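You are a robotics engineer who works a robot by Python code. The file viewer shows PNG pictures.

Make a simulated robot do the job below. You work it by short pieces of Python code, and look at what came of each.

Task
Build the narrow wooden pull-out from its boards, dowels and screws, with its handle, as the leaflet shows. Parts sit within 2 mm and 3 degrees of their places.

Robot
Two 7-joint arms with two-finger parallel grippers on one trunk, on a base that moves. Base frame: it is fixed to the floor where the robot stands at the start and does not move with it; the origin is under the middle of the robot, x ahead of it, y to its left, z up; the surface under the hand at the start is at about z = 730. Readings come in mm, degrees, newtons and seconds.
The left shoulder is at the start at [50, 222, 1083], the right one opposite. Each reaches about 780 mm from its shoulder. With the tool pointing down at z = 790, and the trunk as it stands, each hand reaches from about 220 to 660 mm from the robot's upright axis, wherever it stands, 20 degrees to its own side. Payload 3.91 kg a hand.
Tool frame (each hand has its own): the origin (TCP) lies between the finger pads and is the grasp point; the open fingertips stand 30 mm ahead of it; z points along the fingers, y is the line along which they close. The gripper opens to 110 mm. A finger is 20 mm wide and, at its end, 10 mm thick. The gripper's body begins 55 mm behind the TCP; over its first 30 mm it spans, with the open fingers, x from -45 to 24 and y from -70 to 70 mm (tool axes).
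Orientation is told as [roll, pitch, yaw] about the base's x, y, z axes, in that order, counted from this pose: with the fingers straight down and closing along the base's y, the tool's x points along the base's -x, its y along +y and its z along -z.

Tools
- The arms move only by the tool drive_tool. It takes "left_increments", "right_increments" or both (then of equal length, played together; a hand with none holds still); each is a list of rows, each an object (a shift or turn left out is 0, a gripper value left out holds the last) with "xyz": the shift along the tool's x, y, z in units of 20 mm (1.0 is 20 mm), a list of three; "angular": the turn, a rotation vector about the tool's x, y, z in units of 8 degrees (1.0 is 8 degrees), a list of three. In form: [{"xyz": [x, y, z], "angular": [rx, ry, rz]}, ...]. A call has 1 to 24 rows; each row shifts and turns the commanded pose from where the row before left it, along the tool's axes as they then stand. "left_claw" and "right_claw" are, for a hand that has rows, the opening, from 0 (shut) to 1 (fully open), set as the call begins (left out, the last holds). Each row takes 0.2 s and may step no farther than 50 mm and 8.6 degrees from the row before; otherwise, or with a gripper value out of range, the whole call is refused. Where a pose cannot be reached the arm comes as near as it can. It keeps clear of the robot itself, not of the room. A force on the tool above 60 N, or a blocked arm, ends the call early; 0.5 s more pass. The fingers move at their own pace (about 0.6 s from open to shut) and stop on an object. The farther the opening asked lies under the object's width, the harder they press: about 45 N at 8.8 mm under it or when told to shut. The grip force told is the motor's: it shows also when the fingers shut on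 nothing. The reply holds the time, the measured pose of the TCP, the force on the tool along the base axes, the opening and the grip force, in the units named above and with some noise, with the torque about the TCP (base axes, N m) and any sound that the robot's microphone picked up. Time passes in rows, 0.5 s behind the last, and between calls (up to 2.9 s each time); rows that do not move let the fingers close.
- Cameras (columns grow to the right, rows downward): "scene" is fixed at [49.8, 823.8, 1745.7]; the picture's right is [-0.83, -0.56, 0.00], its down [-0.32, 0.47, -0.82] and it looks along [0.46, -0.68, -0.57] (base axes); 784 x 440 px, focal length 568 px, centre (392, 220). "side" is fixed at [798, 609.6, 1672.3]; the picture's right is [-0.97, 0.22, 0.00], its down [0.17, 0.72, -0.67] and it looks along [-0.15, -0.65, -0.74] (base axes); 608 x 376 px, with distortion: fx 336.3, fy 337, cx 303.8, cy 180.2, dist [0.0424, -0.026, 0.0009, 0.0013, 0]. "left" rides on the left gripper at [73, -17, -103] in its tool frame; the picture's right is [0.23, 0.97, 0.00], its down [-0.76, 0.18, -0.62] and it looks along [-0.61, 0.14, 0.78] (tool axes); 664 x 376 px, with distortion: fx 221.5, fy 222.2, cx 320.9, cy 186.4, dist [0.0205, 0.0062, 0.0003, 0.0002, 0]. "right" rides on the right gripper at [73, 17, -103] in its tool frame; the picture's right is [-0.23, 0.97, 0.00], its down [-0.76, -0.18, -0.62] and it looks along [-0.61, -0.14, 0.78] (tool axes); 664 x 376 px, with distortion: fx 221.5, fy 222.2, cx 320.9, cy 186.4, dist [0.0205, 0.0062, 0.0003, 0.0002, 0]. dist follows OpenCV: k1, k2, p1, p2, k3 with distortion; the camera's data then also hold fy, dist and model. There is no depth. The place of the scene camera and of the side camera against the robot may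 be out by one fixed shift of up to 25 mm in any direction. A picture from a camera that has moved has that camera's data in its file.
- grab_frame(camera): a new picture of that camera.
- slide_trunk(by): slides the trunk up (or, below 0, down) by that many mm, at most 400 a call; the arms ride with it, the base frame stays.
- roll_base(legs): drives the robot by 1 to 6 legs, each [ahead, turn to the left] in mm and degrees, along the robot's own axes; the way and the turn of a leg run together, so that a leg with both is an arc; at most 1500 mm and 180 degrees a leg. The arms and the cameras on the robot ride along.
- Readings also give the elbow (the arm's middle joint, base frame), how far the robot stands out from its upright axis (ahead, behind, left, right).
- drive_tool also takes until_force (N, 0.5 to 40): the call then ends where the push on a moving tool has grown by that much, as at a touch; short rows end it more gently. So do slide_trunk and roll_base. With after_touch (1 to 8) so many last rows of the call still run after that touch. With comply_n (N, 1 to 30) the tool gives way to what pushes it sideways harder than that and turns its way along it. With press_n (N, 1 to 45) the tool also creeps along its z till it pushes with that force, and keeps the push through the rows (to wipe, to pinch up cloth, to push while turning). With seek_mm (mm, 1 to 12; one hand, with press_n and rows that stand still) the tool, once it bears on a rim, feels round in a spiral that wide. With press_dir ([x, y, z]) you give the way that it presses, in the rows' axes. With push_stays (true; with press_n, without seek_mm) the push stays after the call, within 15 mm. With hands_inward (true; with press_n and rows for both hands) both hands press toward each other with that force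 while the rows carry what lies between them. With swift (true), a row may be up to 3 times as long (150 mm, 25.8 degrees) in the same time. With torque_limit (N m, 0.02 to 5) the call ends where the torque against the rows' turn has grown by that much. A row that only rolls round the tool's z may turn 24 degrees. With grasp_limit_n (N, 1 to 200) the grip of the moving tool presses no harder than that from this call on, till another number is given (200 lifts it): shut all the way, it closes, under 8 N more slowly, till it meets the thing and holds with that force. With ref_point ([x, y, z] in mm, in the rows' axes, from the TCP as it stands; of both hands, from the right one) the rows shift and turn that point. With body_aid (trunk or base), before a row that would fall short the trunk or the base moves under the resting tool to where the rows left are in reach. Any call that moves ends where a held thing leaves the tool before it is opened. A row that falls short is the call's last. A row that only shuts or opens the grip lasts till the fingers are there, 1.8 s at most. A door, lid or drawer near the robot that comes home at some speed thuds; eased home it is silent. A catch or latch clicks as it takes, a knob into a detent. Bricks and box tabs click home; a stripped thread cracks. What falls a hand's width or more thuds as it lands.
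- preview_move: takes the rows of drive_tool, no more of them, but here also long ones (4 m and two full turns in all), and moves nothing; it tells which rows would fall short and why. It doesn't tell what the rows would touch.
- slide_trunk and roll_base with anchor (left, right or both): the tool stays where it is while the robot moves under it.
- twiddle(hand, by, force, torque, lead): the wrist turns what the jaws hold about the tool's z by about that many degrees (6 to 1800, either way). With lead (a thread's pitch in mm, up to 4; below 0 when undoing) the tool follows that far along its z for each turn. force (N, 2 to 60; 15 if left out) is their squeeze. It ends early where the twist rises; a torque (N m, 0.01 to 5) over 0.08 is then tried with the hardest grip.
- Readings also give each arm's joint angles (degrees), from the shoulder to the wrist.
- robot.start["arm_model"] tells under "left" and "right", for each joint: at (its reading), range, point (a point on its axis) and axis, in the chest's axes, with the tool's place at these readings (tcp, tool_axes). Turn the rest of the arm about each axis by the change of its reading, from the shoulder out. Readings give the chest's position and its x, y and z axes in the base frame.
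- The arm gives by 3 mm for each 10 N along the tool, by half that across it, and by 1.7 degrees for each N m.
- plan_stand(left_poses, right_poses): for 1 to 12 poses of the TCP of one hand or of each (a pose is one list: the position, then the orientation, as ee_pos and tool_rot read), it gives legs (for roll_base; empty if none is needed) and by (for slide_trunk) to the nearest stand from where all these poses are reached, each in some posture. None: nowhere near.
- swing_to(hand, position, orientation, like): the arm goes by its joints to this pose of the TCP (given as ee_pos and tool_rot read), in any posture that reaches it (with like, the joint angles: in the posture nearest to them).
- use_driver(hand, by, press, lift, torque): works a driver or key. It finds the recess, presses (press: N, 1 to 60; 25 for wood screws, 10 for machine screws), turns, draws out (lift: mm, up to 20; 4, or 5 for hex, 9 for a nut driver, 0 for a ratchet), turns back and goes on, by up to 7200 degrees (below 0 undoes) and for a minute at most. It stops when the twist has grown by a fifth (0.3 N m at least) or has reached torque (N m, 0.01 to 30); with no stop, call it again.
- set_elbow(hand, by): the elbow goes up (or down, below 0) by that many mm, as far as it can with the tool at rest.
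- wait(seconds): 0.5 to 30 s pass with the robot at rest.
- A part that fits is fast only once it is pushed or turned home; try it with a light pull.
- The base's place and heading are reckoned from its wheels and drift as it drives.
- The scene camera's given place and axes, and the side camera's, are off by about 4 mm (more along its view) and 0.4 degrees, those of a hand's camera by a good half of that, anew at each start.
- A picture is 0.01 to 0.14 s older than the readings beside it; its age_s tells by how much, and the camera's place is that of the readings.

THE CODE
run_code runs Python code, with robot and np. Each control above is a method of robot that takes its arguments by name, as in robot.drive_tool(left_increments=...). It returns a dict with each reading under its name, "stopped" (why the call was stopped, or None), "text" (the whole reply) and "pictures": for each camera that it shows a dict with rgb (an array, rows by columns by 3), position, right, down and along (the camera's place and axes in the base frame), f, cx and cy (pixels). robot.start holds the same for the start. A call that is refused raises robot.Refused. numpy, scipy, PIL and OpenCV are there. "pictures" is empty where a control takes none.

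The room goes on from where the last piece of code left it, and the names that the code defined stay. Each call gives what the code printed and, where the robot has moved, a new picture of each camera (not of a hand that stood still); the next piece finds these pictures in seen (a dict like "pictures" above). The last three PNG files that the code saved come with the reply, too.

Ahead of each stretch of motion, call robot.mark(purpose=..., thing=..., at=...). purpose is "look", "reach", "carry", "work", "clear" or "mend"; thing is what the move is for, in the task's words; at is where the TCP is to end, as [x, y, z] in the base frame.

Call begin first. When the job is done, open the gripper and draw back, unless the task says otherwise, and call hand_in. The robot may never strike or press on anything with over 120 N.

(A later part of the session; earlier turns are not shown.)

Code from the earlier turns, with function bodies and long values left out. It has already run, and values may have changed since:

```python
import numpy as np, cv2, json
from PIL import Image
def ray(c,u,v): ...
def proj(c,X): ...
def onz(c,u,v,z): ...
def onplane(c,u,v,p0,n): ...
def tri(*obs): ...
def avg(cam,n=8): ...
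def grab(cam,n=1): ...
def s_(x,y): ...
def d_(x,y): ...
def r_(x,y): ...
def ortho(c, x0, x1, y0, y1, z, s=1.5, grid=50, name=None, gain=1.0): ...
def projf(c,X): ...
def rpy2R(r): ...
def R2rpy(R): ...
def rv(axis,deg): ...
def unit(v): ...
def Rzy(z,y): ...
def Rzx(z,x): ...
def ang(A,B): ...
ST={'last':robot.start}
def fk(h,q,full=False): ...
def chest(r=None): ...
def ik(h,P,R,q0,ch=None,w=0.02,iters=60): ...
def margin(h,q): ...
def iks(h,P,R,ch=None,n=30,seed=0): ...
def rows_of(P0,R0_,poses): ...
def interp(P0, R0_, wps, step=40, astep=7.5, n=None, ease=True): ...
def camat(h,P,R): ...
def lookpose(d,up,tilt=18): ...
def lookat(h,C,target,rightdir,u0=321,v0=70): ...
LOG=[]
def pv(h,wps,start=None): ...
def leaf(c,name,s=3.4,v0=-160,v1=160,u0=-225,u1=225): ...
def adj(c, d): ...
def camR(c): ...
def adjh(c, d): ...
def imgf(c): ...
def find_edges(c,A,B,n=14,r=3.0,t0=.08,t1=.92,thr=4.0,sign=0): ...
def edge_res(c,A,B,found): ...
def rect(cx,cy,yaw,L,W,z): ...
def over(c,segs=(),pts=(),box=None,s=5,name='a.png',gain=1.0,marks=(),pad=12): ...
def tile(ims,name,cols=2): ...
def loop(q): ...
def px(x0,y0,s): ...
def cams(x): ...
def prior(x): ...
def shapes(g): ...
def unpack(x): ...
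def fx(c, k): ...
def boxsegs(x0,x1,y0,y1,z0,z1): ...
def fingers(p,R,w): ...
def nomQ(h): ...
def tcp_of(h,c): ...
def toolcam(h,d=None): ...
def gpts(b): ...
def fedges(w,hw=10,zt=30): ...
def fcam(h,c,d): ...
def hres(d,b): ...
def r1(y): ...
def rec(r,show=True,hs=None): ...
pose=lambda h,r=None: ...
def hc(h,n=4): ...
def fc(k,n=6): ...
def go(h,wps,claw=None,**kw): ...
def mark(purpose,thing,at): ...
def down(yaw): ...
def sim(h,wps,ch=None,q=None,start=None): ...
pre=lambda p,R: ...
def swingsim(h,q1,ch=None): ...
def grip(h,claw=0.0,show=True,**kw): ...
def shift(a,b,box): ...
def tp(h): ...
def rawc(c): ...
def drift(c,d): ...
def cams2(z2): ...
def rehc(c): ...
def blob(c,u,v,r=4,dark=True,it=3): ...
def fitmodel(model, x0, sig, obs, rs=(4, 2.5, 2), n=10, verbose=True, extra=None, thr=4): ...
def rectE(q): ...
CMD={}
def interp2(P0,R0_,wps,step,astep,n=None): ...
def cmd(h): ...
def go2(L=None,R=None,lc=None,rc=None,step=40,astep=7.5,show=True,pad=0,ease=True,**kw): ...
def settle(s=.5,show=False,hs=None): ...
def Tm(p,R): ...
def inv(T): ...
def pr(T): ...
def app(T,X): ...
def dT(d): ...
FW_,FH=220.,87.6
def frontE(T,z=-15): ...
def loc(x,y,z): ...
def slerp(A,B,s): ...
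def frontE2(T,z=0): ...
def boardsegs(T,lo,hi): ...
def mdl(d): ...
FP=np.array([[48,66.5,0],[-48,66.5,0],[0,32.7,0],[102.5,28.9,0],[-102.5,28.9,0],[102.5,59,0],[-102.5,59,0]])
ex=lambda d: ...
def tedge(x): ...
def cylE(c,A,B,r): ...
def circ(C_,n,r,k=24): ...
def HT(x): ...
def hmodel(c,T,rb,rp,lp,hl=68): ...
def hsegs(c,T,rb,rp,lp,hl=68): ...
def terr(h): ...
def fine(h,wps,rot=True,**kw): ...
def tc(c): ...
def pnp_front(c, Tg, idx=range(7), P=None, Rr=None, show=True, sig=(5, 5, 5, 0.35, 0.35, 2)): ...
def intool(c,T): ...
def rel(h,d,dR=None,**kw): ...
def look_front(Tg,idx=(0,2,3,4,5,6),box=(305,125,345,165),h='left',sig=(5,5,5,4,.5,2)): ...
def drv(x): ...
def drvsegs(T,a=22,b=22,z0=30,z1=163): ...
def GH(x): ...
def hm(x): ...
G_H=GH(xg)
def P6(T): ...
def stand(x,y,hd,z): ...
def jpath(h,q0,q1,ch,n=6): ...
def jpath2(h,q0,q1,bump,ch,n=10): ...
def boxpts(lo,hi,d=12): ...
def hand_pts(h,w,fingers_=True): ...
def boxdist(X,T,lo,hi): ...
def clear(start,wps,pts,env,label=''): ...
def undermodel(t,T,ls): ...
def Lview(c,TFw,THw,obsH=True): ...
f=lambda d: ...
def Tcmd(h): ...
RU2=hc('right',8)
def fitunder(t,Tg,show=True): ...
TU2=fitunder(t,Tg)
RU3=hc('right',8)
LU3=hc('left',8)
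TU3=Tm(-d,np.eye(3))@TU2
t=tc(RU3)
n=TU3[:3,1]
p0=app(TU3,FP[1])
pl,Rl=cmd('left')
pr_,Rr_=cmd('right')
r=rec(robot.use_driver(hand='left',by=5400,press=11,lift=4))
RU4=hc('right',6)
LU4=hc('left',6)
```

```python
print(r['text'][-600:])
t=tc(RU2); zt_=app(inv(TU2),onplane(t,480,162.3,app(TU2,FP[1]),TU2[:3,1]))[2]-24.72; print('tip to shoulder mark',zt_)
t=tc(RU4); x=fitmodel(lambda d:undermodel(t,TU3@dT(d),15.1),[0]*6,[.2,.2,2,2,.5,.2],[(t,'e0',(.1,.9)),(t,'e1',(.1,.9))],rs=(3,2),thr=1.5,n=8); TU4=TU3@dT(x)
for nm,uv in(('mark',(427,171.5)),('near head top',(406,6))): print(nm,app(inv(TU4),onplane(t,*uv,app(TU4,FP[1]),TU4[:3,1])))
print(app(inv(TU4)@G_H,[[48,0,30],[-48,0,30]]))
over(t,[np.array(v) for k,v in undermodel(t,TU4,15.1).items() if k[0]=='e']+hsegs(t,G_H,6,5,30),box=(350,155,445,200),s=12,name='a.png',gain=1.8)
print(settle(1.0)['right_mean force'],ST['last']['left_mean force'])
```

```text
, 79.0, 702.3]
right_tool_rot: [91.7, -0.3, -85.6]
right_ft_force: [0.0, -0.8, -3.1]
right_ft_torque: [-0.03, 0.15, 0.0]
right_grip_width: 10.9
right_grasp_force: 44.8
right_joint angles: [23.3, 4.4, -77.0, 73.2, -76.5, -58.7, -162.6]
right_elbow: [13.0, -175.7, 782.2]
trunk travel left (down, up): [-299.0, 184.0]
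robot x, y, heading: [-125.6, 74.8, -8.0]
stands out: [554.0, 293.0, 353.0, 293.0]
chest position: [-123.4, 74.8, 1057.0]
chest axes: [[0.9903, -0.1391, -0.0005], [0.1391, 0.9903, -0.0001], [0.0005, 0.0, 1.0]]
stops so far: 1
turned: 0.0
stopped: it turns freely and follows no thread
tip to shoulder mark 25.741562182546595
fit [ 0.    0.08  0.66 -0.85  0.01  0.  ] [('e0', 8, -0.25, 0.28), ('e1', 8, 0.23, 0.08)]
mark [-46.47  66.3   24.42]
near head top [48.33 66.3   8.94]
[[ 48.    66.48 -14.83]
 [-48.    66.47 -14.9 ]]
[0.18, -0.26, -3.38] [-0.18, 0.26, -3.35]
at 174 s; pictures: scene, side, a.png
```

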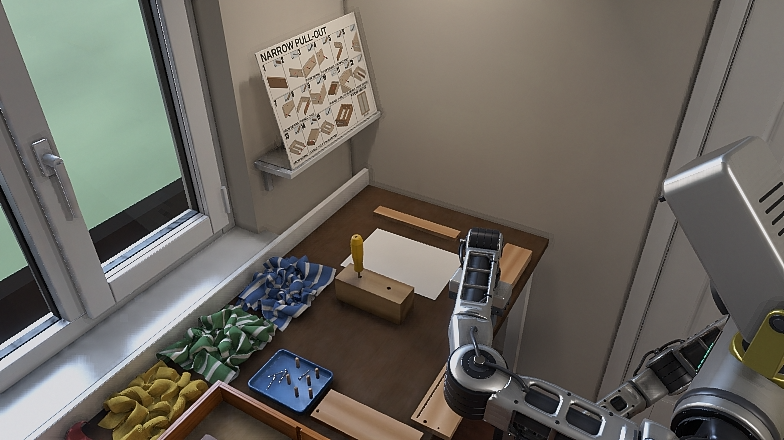

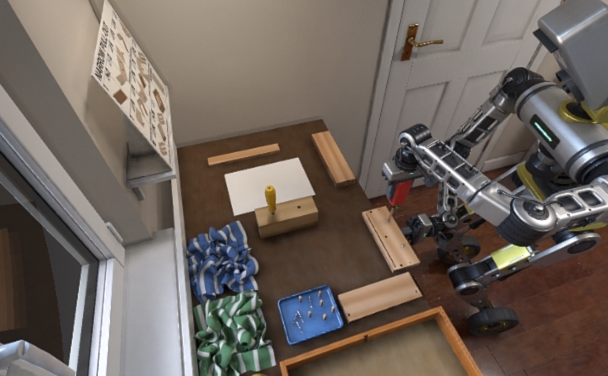

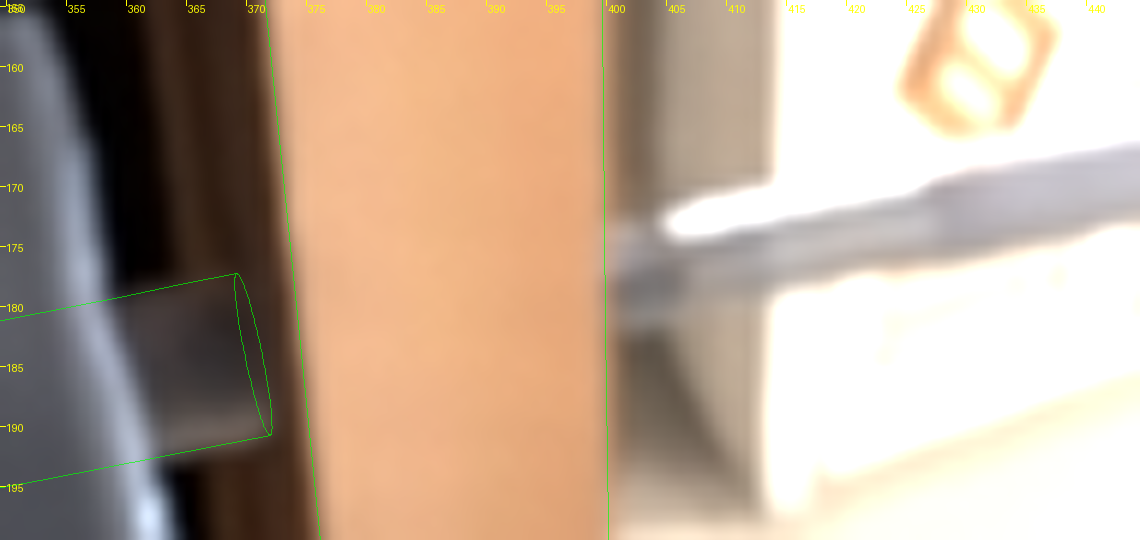

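```python
import inspect
import os
cl=hc('left',6); cr=hc('right',6); cs=fc('scene'); cd=fc('side')
Image.fromarray(cl['rgb']).resize((1328,752),Image.LANCZOS).save('a.png')
Image.fromarray(cr['rgb']).resize((1328,752),Image.LANCZOS).save('b.png')
tile([Image.fromarray(cs['rgb']),Image.fromarray(cd['rgb'])],'c.png')
print(ST['last']['text'])
print(CMD.keys())
```

```text
t: 174.1
left_ee_pos: [370.5, 49.2, 916.2]
left_tool_rot: [-0.6, -0.8, -85.5]
left_ft_force: [-1.2, 0.3, -4.4]
left_mean force: [-0.18, 0.26, -3.35]
left_ft_torque: [0.06, 0.03, 0.0]
left_grip_width: 41.7
left_grasp_force: 44.7
left_joint angles: [93.9, 17.0, -86.4, 78.1, 93.5, -94.8, -16.2]
left_elbow: [251.6, 310.6, 1077.6]
right_ee_pos: [342.5, 78.9, 702.0]
right_tool_rot: [91.6, -0.4, -85.6]
right_ft_force: [0.1, -0.5, -3.2]
right_mean force: [0.18, -0.26, -3.38]
right_ft_torque: [-0.05, 0.13, -0.01]
right_grip_width: 10.9
right_grasp_force: 45.0
right_joint angles: [23.2, 4.4, -77.0, 73.1, -76.5, -58.7, -162.6]
right_elbow: [13.0, -175.7, 782.2]
trunk travel left (down, up): [-299.0, 184.0]
robot x, y, heading: [-125.6, 74.8, -8.0]
stands out: [554.0, 293.0, 353.0, 293.0]
chest position: [-123.4, 74.8, 1057.0]
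chest axes: [[0.9903, -0.1391, -0.0005], [0.1391, 0.9903, -0.0001], [0.0005, 0.0, 1.0]]
stops so far: 1
dict_keys(['right'])
at 174 s; pictures: a.png, b.png, c.png
```

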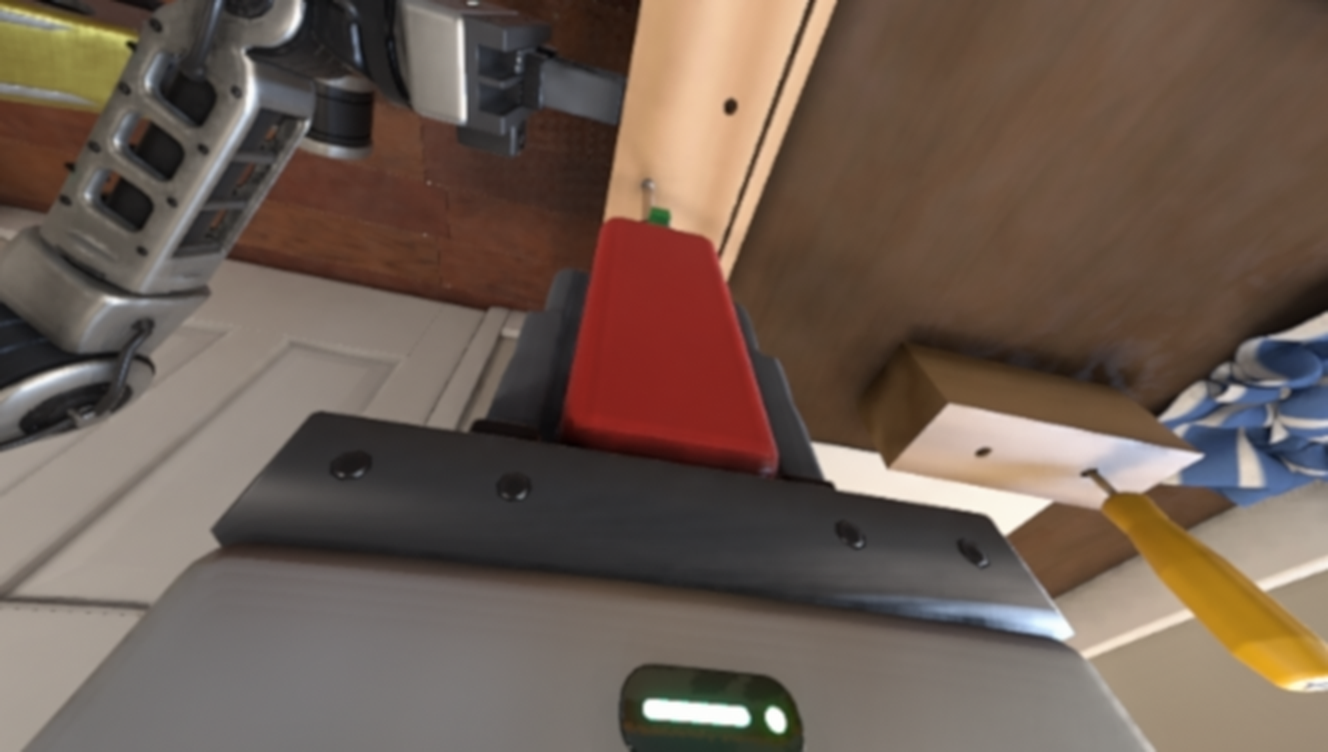

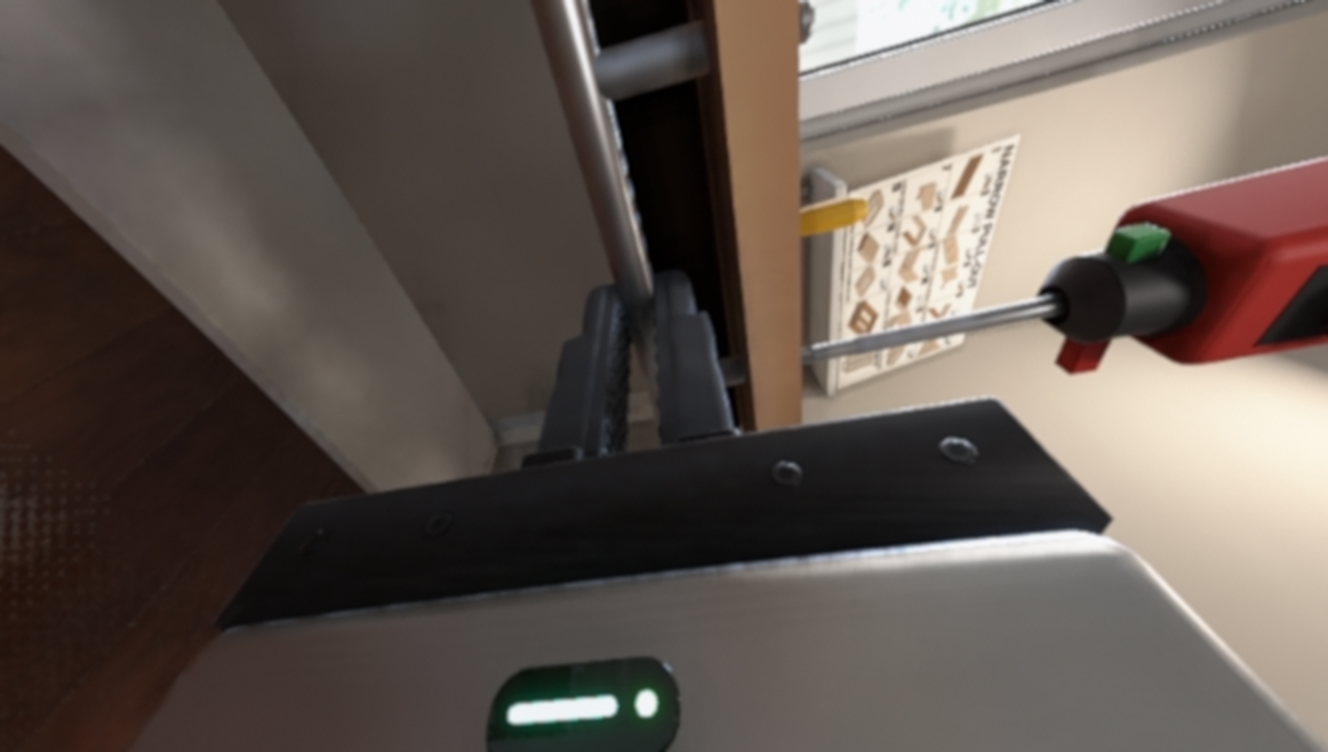

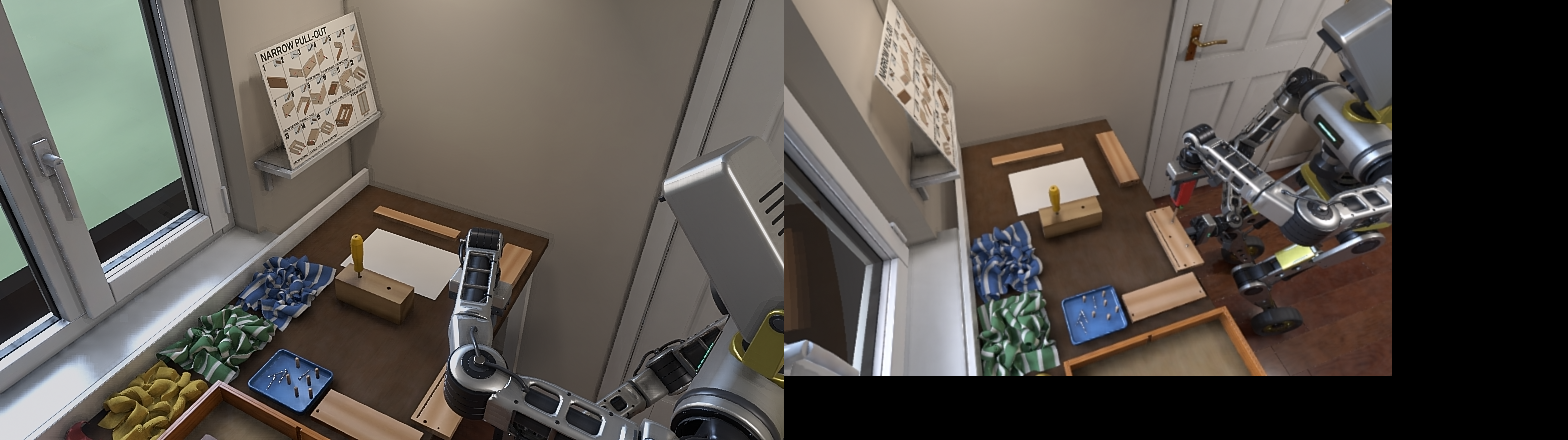

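```python
cl=hc('left',12); cr=hc('right',12); tl=tc(cl); tr=tc(cr)
def screwsegs(T,i,z0,z1,r=4):
    return [circ(app(T,FP[i]+[0,0,z0]),T[:3,2],r),circ(app(T,FP[i]+[0,0,z1]),T[:3,2],r)]
im1=over(tr,box=(390,160,430,195),s=20,name=None,gain=1.2)
im2=over(tr,segs=screwsegs(TU4,1,0,2.7)+screwsegs(TU4,1,7,9.7)+[app(TU4,[[-110,FH,0],[110,FH,0]])],box=(390,160,430,195),s=20,name=None,gain=1.2)
tile([im1,im2],'a.png')
im3=over(tr,box=(385,0,425,35),s=20,name=None,gain=1.2)
im4=over(tr,segs=screwsegs(TU4,0,0,2.7)+screwsegs(TU4,0,7,9.7)+[app(TU4,[[-110,FH,0],[110,FH,0]])],box=(385,0,425,35),s=20,name=None,gain=1.2)
tile([im3,im4],'b.png')
over(tl,box=(305,80,345,115),s=20,name='c.png')
print(FP)
```

```text
[[  48.     66.3     0.  ]
 [ -48.     66.3     0.  ]
 [   0.     32.7     0.  ]
 [ 102.5    29.05    0.  ]
 [-102.5    29.05    0.  ]
 [ 102.5    59.1     0.  ]
 [-102.5    59.1     0.  ]]
at 174 s; pictures: a.png, b.png, c.png
```

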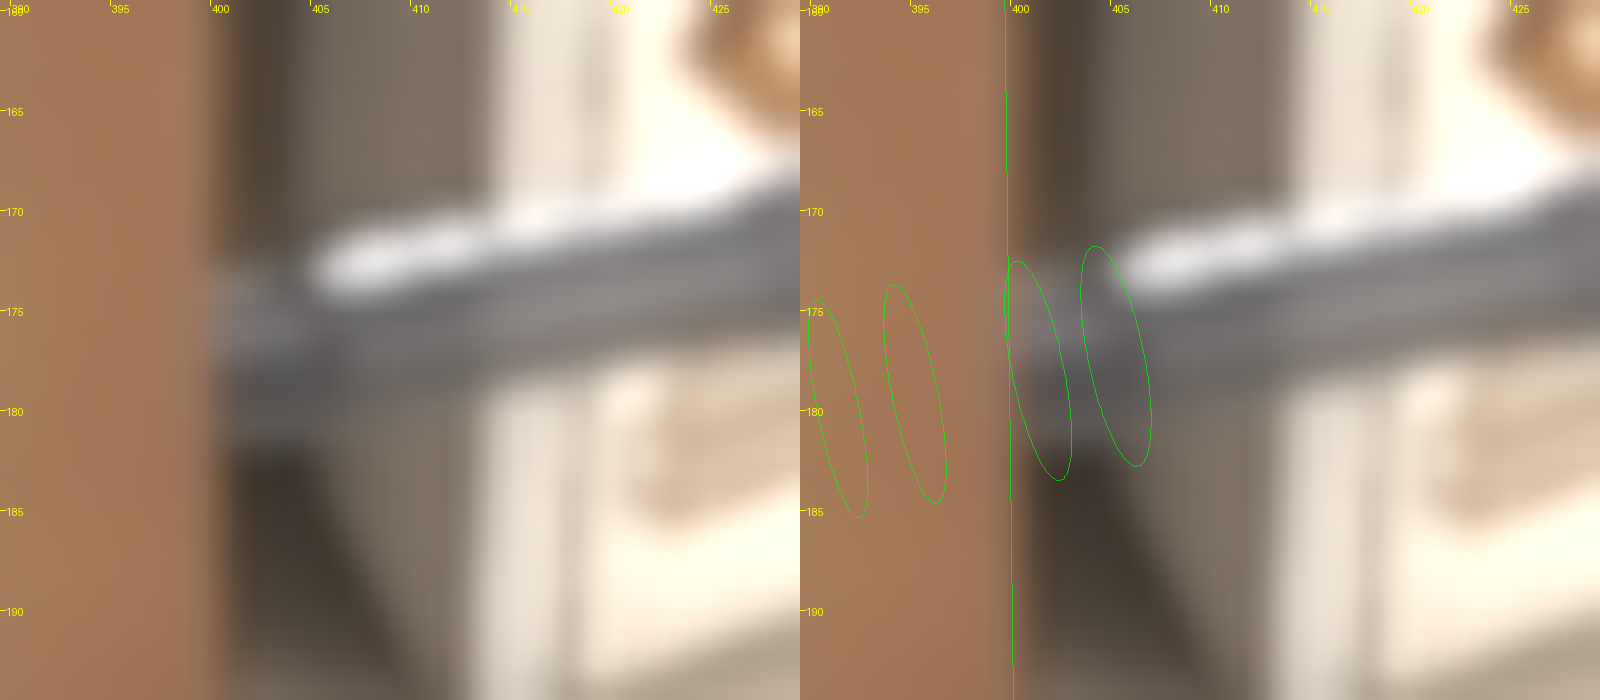

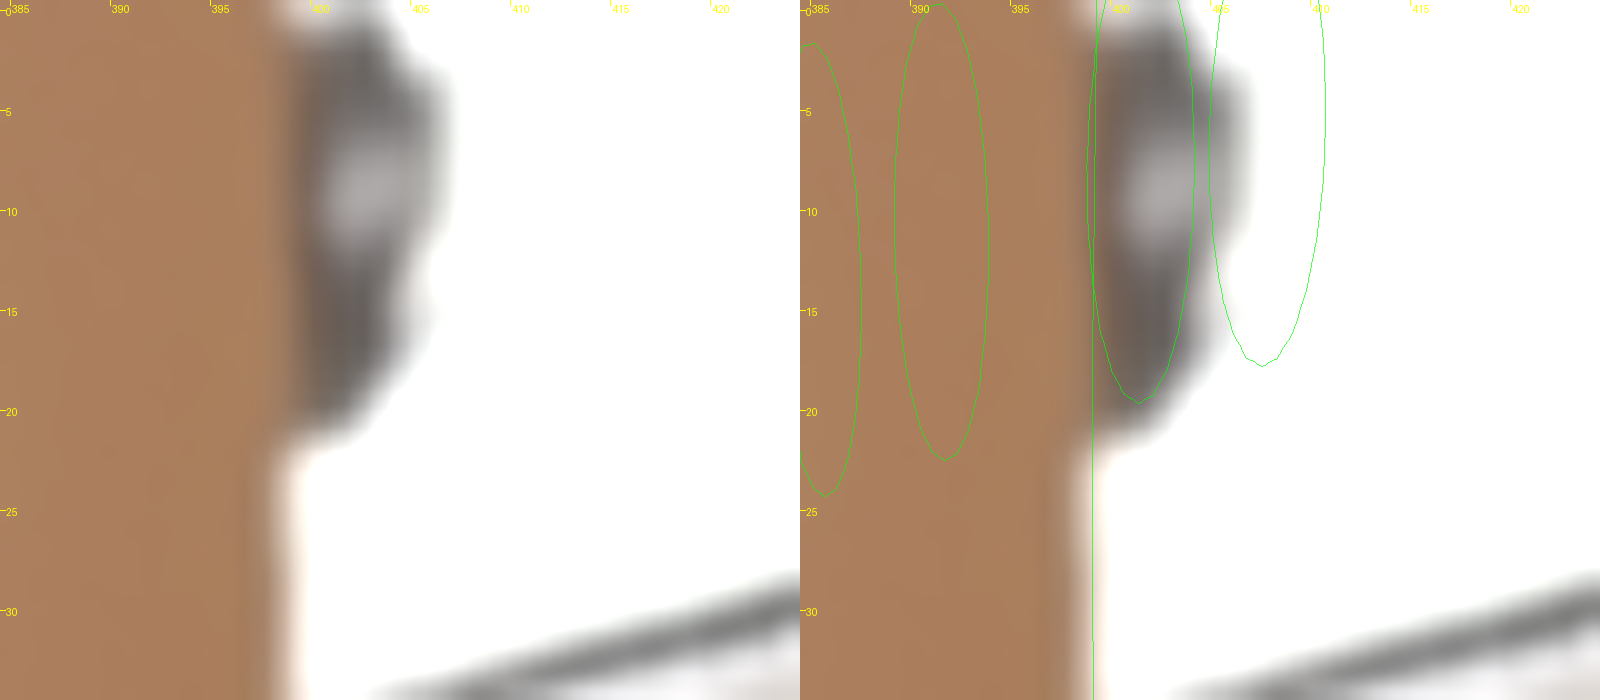

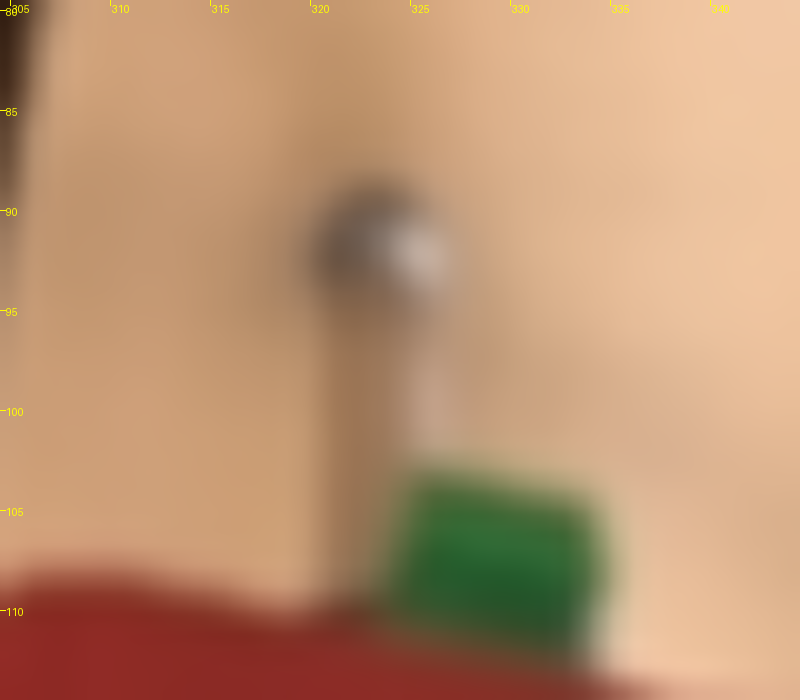

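```python
for e in LOG[-8:]:
    print(e['t'],e['stopped'],e['left_ee_pos'],e['left_tool_rot'],e['left_ft_force'],e['right_ft_force'],e['right_ft_torque'])
    known=('t:','left_','right_','trunk travel','robot x','stands out','chest ','left joints allow','right joints allow')
    print('   ',[l for l in e['text'].split('\n') if l.strip() and not l.startswith(known)], [k for k in e.keys() if not k.startswith(('left_','right_'))])
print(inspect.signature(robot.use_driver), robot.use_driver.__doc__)
```

```text
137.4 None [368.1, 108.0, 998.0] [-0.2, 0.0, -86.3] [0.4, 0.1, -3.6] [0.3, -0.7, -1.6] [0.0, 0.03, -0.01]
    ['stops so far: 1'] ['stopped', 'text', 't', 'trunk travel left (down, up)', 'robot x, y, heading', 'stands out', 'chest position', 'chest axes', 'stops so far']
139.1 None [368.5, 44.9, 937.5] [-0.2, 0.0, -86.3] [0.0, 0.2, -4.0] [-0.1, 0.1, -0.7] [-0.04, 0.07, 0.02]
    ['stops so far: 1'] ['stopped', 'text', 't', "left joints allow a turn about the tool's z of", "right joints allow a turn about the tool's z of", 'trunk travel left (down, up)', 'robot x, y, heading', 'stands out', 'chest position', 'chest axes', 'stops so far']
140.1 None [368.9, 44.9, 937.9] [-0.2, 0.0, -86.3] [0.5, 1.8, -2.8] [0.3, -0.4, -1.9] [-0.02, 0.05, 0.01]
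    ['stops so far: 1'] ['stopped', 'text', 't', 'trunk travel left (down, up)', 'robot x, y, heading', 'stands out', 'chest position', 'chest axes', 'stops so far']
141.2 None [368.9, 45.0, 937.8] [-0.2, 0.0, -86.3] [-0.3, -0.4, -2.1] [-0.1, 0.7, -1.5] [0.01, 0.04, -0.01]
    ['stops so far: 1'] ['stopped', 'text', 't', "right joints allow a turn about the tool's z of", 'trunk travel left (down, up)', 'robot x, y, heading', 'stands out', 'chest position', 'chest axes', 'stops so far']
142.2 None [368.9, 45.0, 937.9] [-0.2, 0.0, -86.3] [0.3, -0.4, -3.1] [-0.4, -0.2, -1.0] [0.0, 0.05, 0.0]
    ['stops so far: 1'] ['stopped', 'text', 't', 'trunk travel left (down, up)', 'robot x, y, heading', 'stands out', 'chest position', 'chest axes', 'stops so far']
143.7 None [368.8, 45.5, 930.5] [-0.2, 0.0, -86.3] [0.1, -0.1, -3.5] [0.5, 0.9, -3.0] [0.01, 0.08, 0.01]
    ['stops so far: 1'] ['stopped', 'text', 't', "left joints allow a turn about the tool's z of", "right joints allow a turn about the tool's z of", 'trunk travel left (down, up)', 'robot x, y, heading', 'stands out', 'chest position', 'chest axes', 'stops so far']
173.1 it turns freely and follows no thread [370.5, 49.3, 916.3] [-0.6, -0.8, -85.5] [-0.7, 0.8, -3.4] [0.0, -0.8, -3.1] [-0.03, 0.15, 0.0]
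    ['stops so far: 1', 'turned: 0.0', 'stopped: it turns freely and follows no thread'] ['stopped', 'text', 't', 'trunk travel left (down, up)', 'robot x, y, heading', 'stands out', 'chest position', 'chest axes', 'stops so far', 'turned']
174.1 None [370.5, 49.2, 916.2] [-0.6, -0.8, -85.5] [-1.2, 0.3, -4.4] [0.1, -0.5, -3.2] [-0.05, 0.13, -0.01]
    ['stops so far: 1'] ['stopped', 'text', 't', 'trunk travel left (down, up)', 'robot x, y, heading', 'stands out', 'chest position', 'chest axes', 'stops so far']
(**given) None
at 174 s; pictures: none, as the robot has not moved
```

```python
p,R=tp('left'); print(p,R2rpy(R))
mark('clear','driver out of the handle screw',p+[0,0,16])
CMD.pop('left',None)
r=rel('left',[0,0,-16])
cl=hc('left',12); cr=hc('right',12); tl=tc(cl); tr=tc(cr)
im1=over(tr,box=(390,160,430,195),s=20,name=None,gain=1.2)
im2=over(tl,box=(305,80,345,115),s=20,name=None)
tile([im1,im2],'a.png'); settle(.5,True)
```

```text
[370.95  48.65 916.23] [ -0.57  -0.93 -85.44]
t=174.8 stopped=None
  L p=[370.7  49.5 934.2] rpy=[ -0.6  -1.  -85.6] F=[0.0, -0.1, -3.5] T=[0.01, -0.01, -0.01] w=41.7 g=45.4 q=[95, 17, -85, 77, 94, -96, -16] el=[249, 311, 1082]
  | stops so far: 1
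  err left [ 0.42 -0.61 -2.  ] 0.22
t=175.3 stopped=None
  L p=[370.7  49.6 934. ] rpy=[ -0.6  -1.  -85.6] F=[-0.8, -0.1, -3.4] T=[-0.01, 0.02, -0.03] w=41.7 g=45.1 q=[95, 17, -85, 77, 94, -96, -16] el=[249, 311, 1082]
  R p=[342.2  79.8 700.9] rpy=[ 91.5  -0.4 -85.6] F=[0.2, -0.1, -2.9] T=[-0.04, 0.13, 0.05] w=10.9 g=45.2 q=[23, 4, -77, 73, -76, -59, -163] el=[13, -175, 782]
  | stops so far: 1
at 175 s; pictures: scene, left, side, a.png
```

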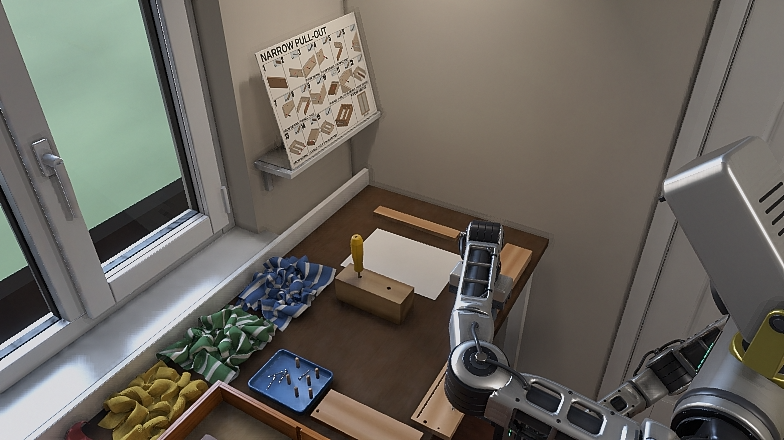

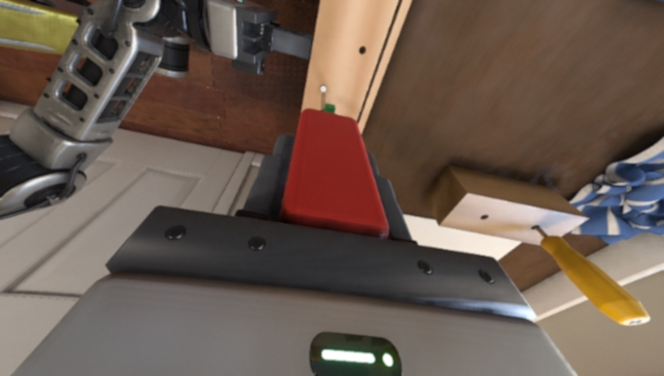

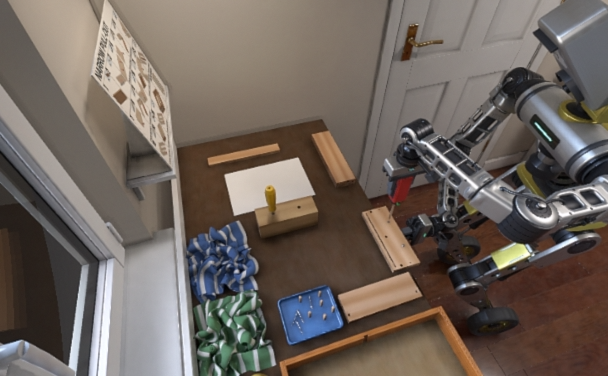

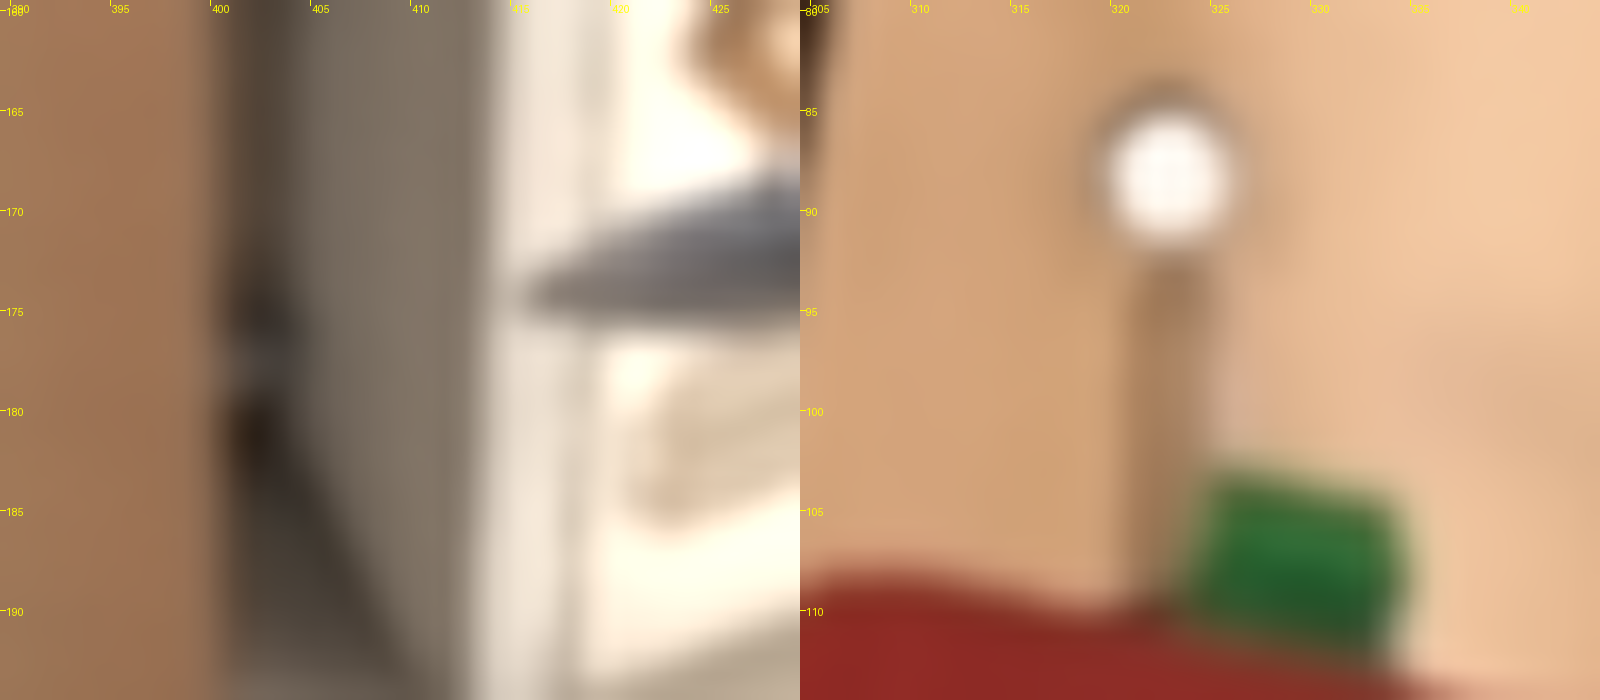

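```python
print(sorted(os.listdir('pics'))[-30:])
cands=[]
for k,v in list(globals().items()):
    if isinstance(v,dict) and 'rgb' in v and v['rgb'].shape[1]==664:
        cands.append((k,v.get('h'),np.round(v['tcp'][0],1).tolist() if 'tcp' in v else None))
print(cands)
im1=over(tr,box=(385,160,435,195),s=16,name=None,gain=2.2)
im2=over(tr,segs=screwsegs(TU4,1,0,2.7)+screwsegs(TU4,1,7,9.7)+[app(TU4,[[-110,FH,0],[110,FH,0]])],box=(385,160,435,195),s=16,name=None,gain=2.2)
tile([im1,im2],'a.png')
over(tr,box=(340,110,480,230),s=8,name='b.png',gain=1.6)
```

```text
['946_right.json', '946_right.png', '947_right.json', '947_right.png', '948_right.json', '948_right.png', '949_right.json', '949_right.png', '950_right.json', '950_right.png', '951_right.json', '951_right.png', '952_right.json', '952_right.png', '953_right.json', '953_right.png', '954_right.json', '954_right.png', '956_left.json', '956_left.png', '957_right.json', '957_right.png', '958_left.json', '958_left.png', '958_right.json', '958_right.png', '958_scene.json', '958_scene.png', '958_side.json', '958_side.png']
[('R0', None, None), ('L0', None, None), ('c', 'left', [385.3, 148.9, 806.7]), ('RA', None, None), ('RB1', None, None), ('LB1', None, None), ('RB2', None, None), ('RB3', None, None), ('RD1', 'right', [853.5, -245.3, 834.8]), ('LD1', 'left', [542.4, 296.2, 1007.5]), ('RD2', 'right', [936.2, -205.1, 789.0]), ('RD3', 'right', [939.6, -203.7, 765.2]), ('RD4', 'right', [940.0, -202.0, 766.1]), ('RD5', 'right', [936.2, -207.5, 786.8]), ('LK0', 'left', [598.7, 198.0, 981.3]), ('LK1', 'left', [572.2, 71.8, 840.7]), ('LK2', 'left', [577.1, 70.0, 775.7]), ('LK3', 'left', [479.1, 271.2, 766.5]), ('LF1', 'left', [496.2, 51.6, 851.4]), ('RP1', 'right', [795.6, -385.0, 766.1]), ('LF2', 'left', [544.8, 66.0, 760.8]),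 ('t2', None, None), ('RH1', 'right', [680.6, 69.2, 1090.6]), ('LH1', 'left', [660.2, 160.4, 1137.2]), ('RH2', 'right', [573.8, 7.9, 1065.3]), ('RE1', 'right', [463.3, 106.9, 818.7]), ('RE2', 'right', [391.8, 99.7, 761.7]), ('RE3', 'right', [398.0, 89.0, 837.5]), ('LS1', 'left', [669.2, 323.3, 844.3]), ('RHa', 'right', [576.1, -416.0, 838.2]), ('LS2', 'left', [695.4, 312.7, 802.4]), ('RHb', 'right', [579.8, -439.9, 759.4]), ('LS3', 'left', [692.2, 314.1, 781.5]), ('RHc', 'right', [578.6, -441.0, 761.0]), ('LS4', 'left', [692.4, 314.3, 780.6]), ('LS5', 'left', [692.1, 314.5, 826.0]), ('RHd', 'right', [579.3, -436.4, 805.8]), ('LS6', 'left', [375.0, 50.4, 808.1]), ('t6', None, None), ('LS7', 'left', [371.4, 48.4, 797.0]), ('t7', None, None), ('t8', None, None), ('t9', None, None), ('LS8', 'left', [373.6, 48.4, 813.1]), ('t', None, None), ('LS9', 'left', [753.9, 247.2, 800.2]), ('LS10', 'left', [385.0, 149.3, 806.6]), ('LS11', 'left', [372.8, 141.5, 822.4]), ('LDa', 'left', [651.5, -47.2, 1009.2]), ('LDb', 'left', [651.8, -40.5, 969.0]), ('LDc', 'left', [652.1, -40.6, 906.5]), ('LDd', 'left', [652.4, -40.5, 906.6]), ('LDe', 'left', [652.1, -40.6, 980.4]), ('RHe', 'right', [579.9, -435.7, 885.6]), ('RU1', 'right', [302.1, 75.1, 686.8]), ('LU1', 'left', [367.2, 109.0, 998.0]), ('RU2', 'right', [342.6, 76.9, 691.3]), ('LU2', 'left', [368.5, 46.1, 938.4]), ('RU3', 'right', [342.2, 79.2, 699.3]), ('LU3', 'left', [368.5, 46.1, 938.4]), ('RU4', 'right', [342.4, 79.8, 701.3]), ('LU4', 'left', [371.0, 48.6, 916.3]), ('cl', 'left', [370.7, 49.5, 934.2]), ('cr', 'right', [342.2, 79.8, 700.9]), ('tl', None, None), ('tr', None, None)]
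at 175 s; pictures: a.png, b.png
```

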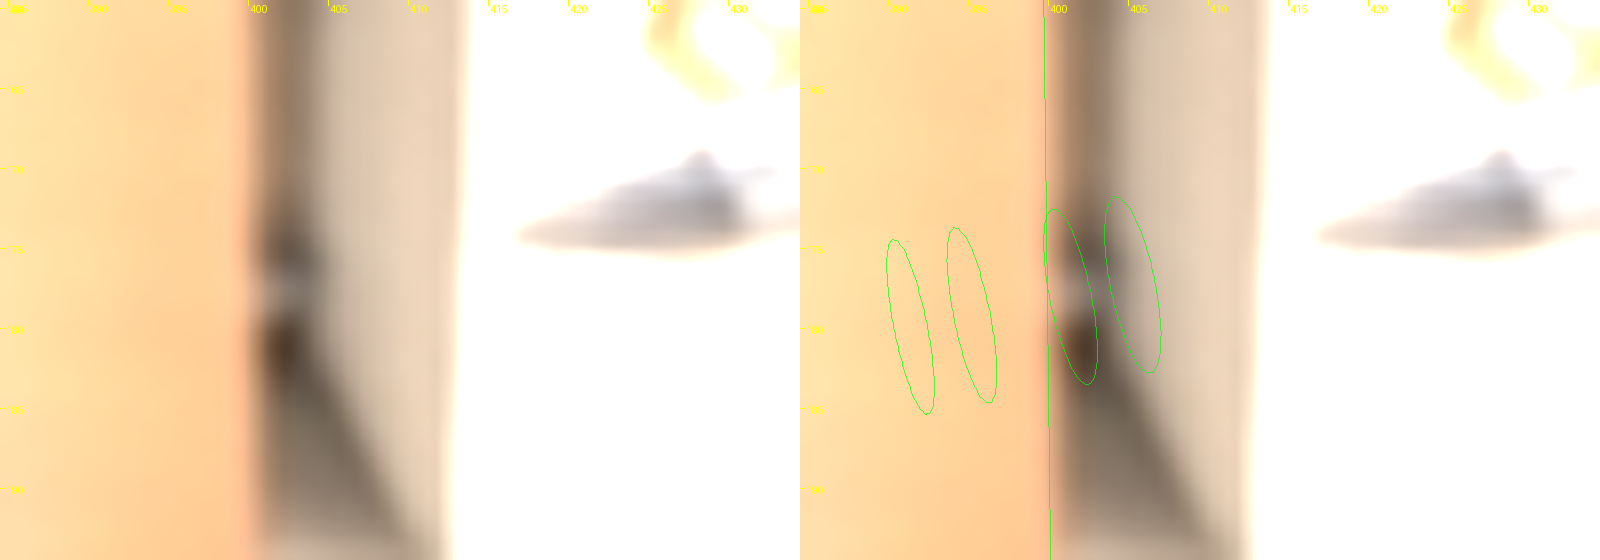

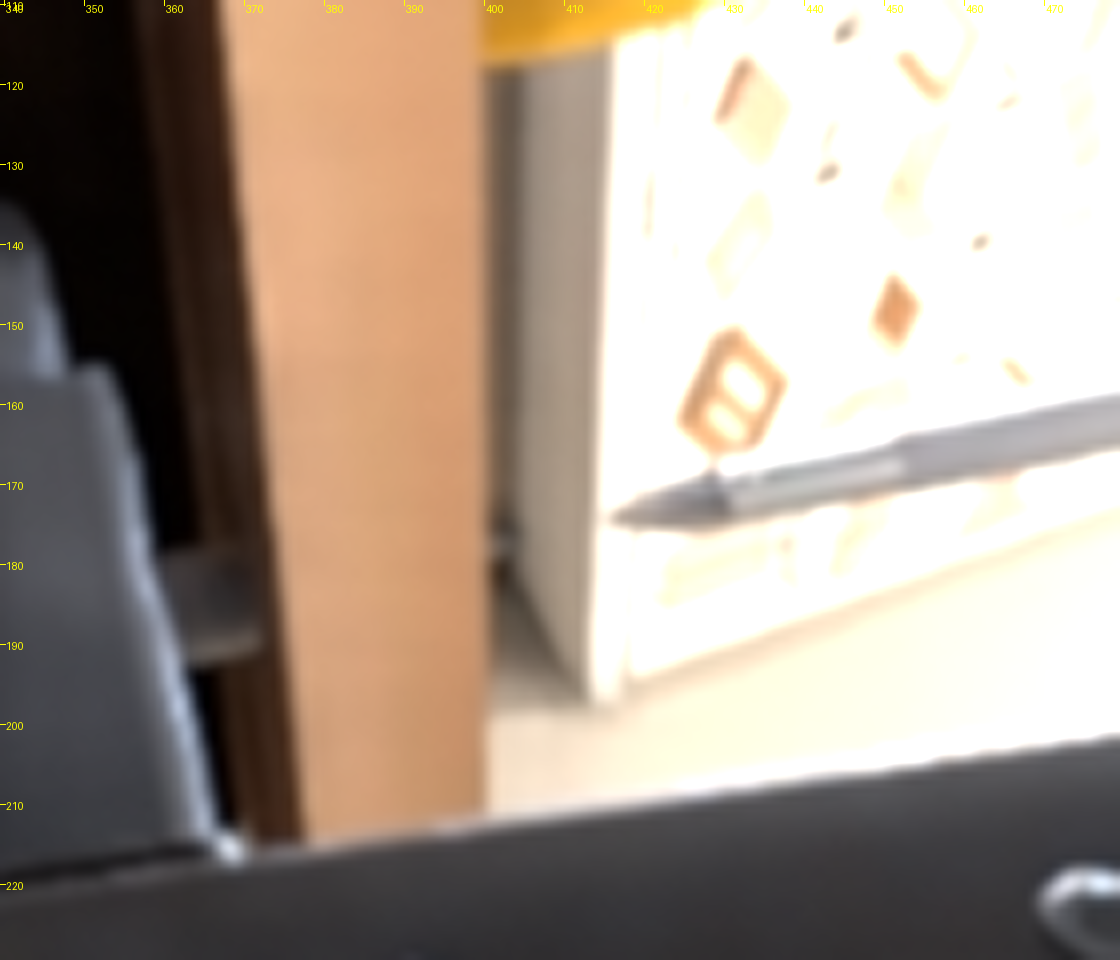

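```python
ims=[]
for c in (RU3,RU4,cr):
    ims.append(over(tc(c),box=(385,160,440,195),s=11,name=None,gain=1.6))
for c in (RU3,RU4,cr):
    ims.append(over(tc(c),box=(380,0,435,35),s=11,name=None,gain=1.2))
tile(ims,'a.png',3)
ims=[over(tc(c),box=(300,30,380,115),s=7,name=None) for c in (LU3,LU4,cl)]
tile(ims,'b.png',3)
import json
fs=sorted([f for f in os.listdir('pics') if f.endswith('.json')],key=lambda s:int(s.split('_')[0]))
print(json.load(open('pics/'+fs[-1])))
print(len(fs))
```

```text
{'position': [349.1, 122.9, 1035.9], 'right': [0.9539, 0.2999, -0.0134], 'down': [0.2402, -0.7355, 0.6336], 'along': [0.1801, -0.6076, -0.7736], 'f': 221.5, 'cx': 320.9, 'cy': 186.4, 'fy': 222.2, 'dist': [0.0205, 0.0062, 0.0003, 0.0002, 0], 'model': 'radial', 'age_s': 0.028}
976
at 175 s; pictures: a.png, b.png
```

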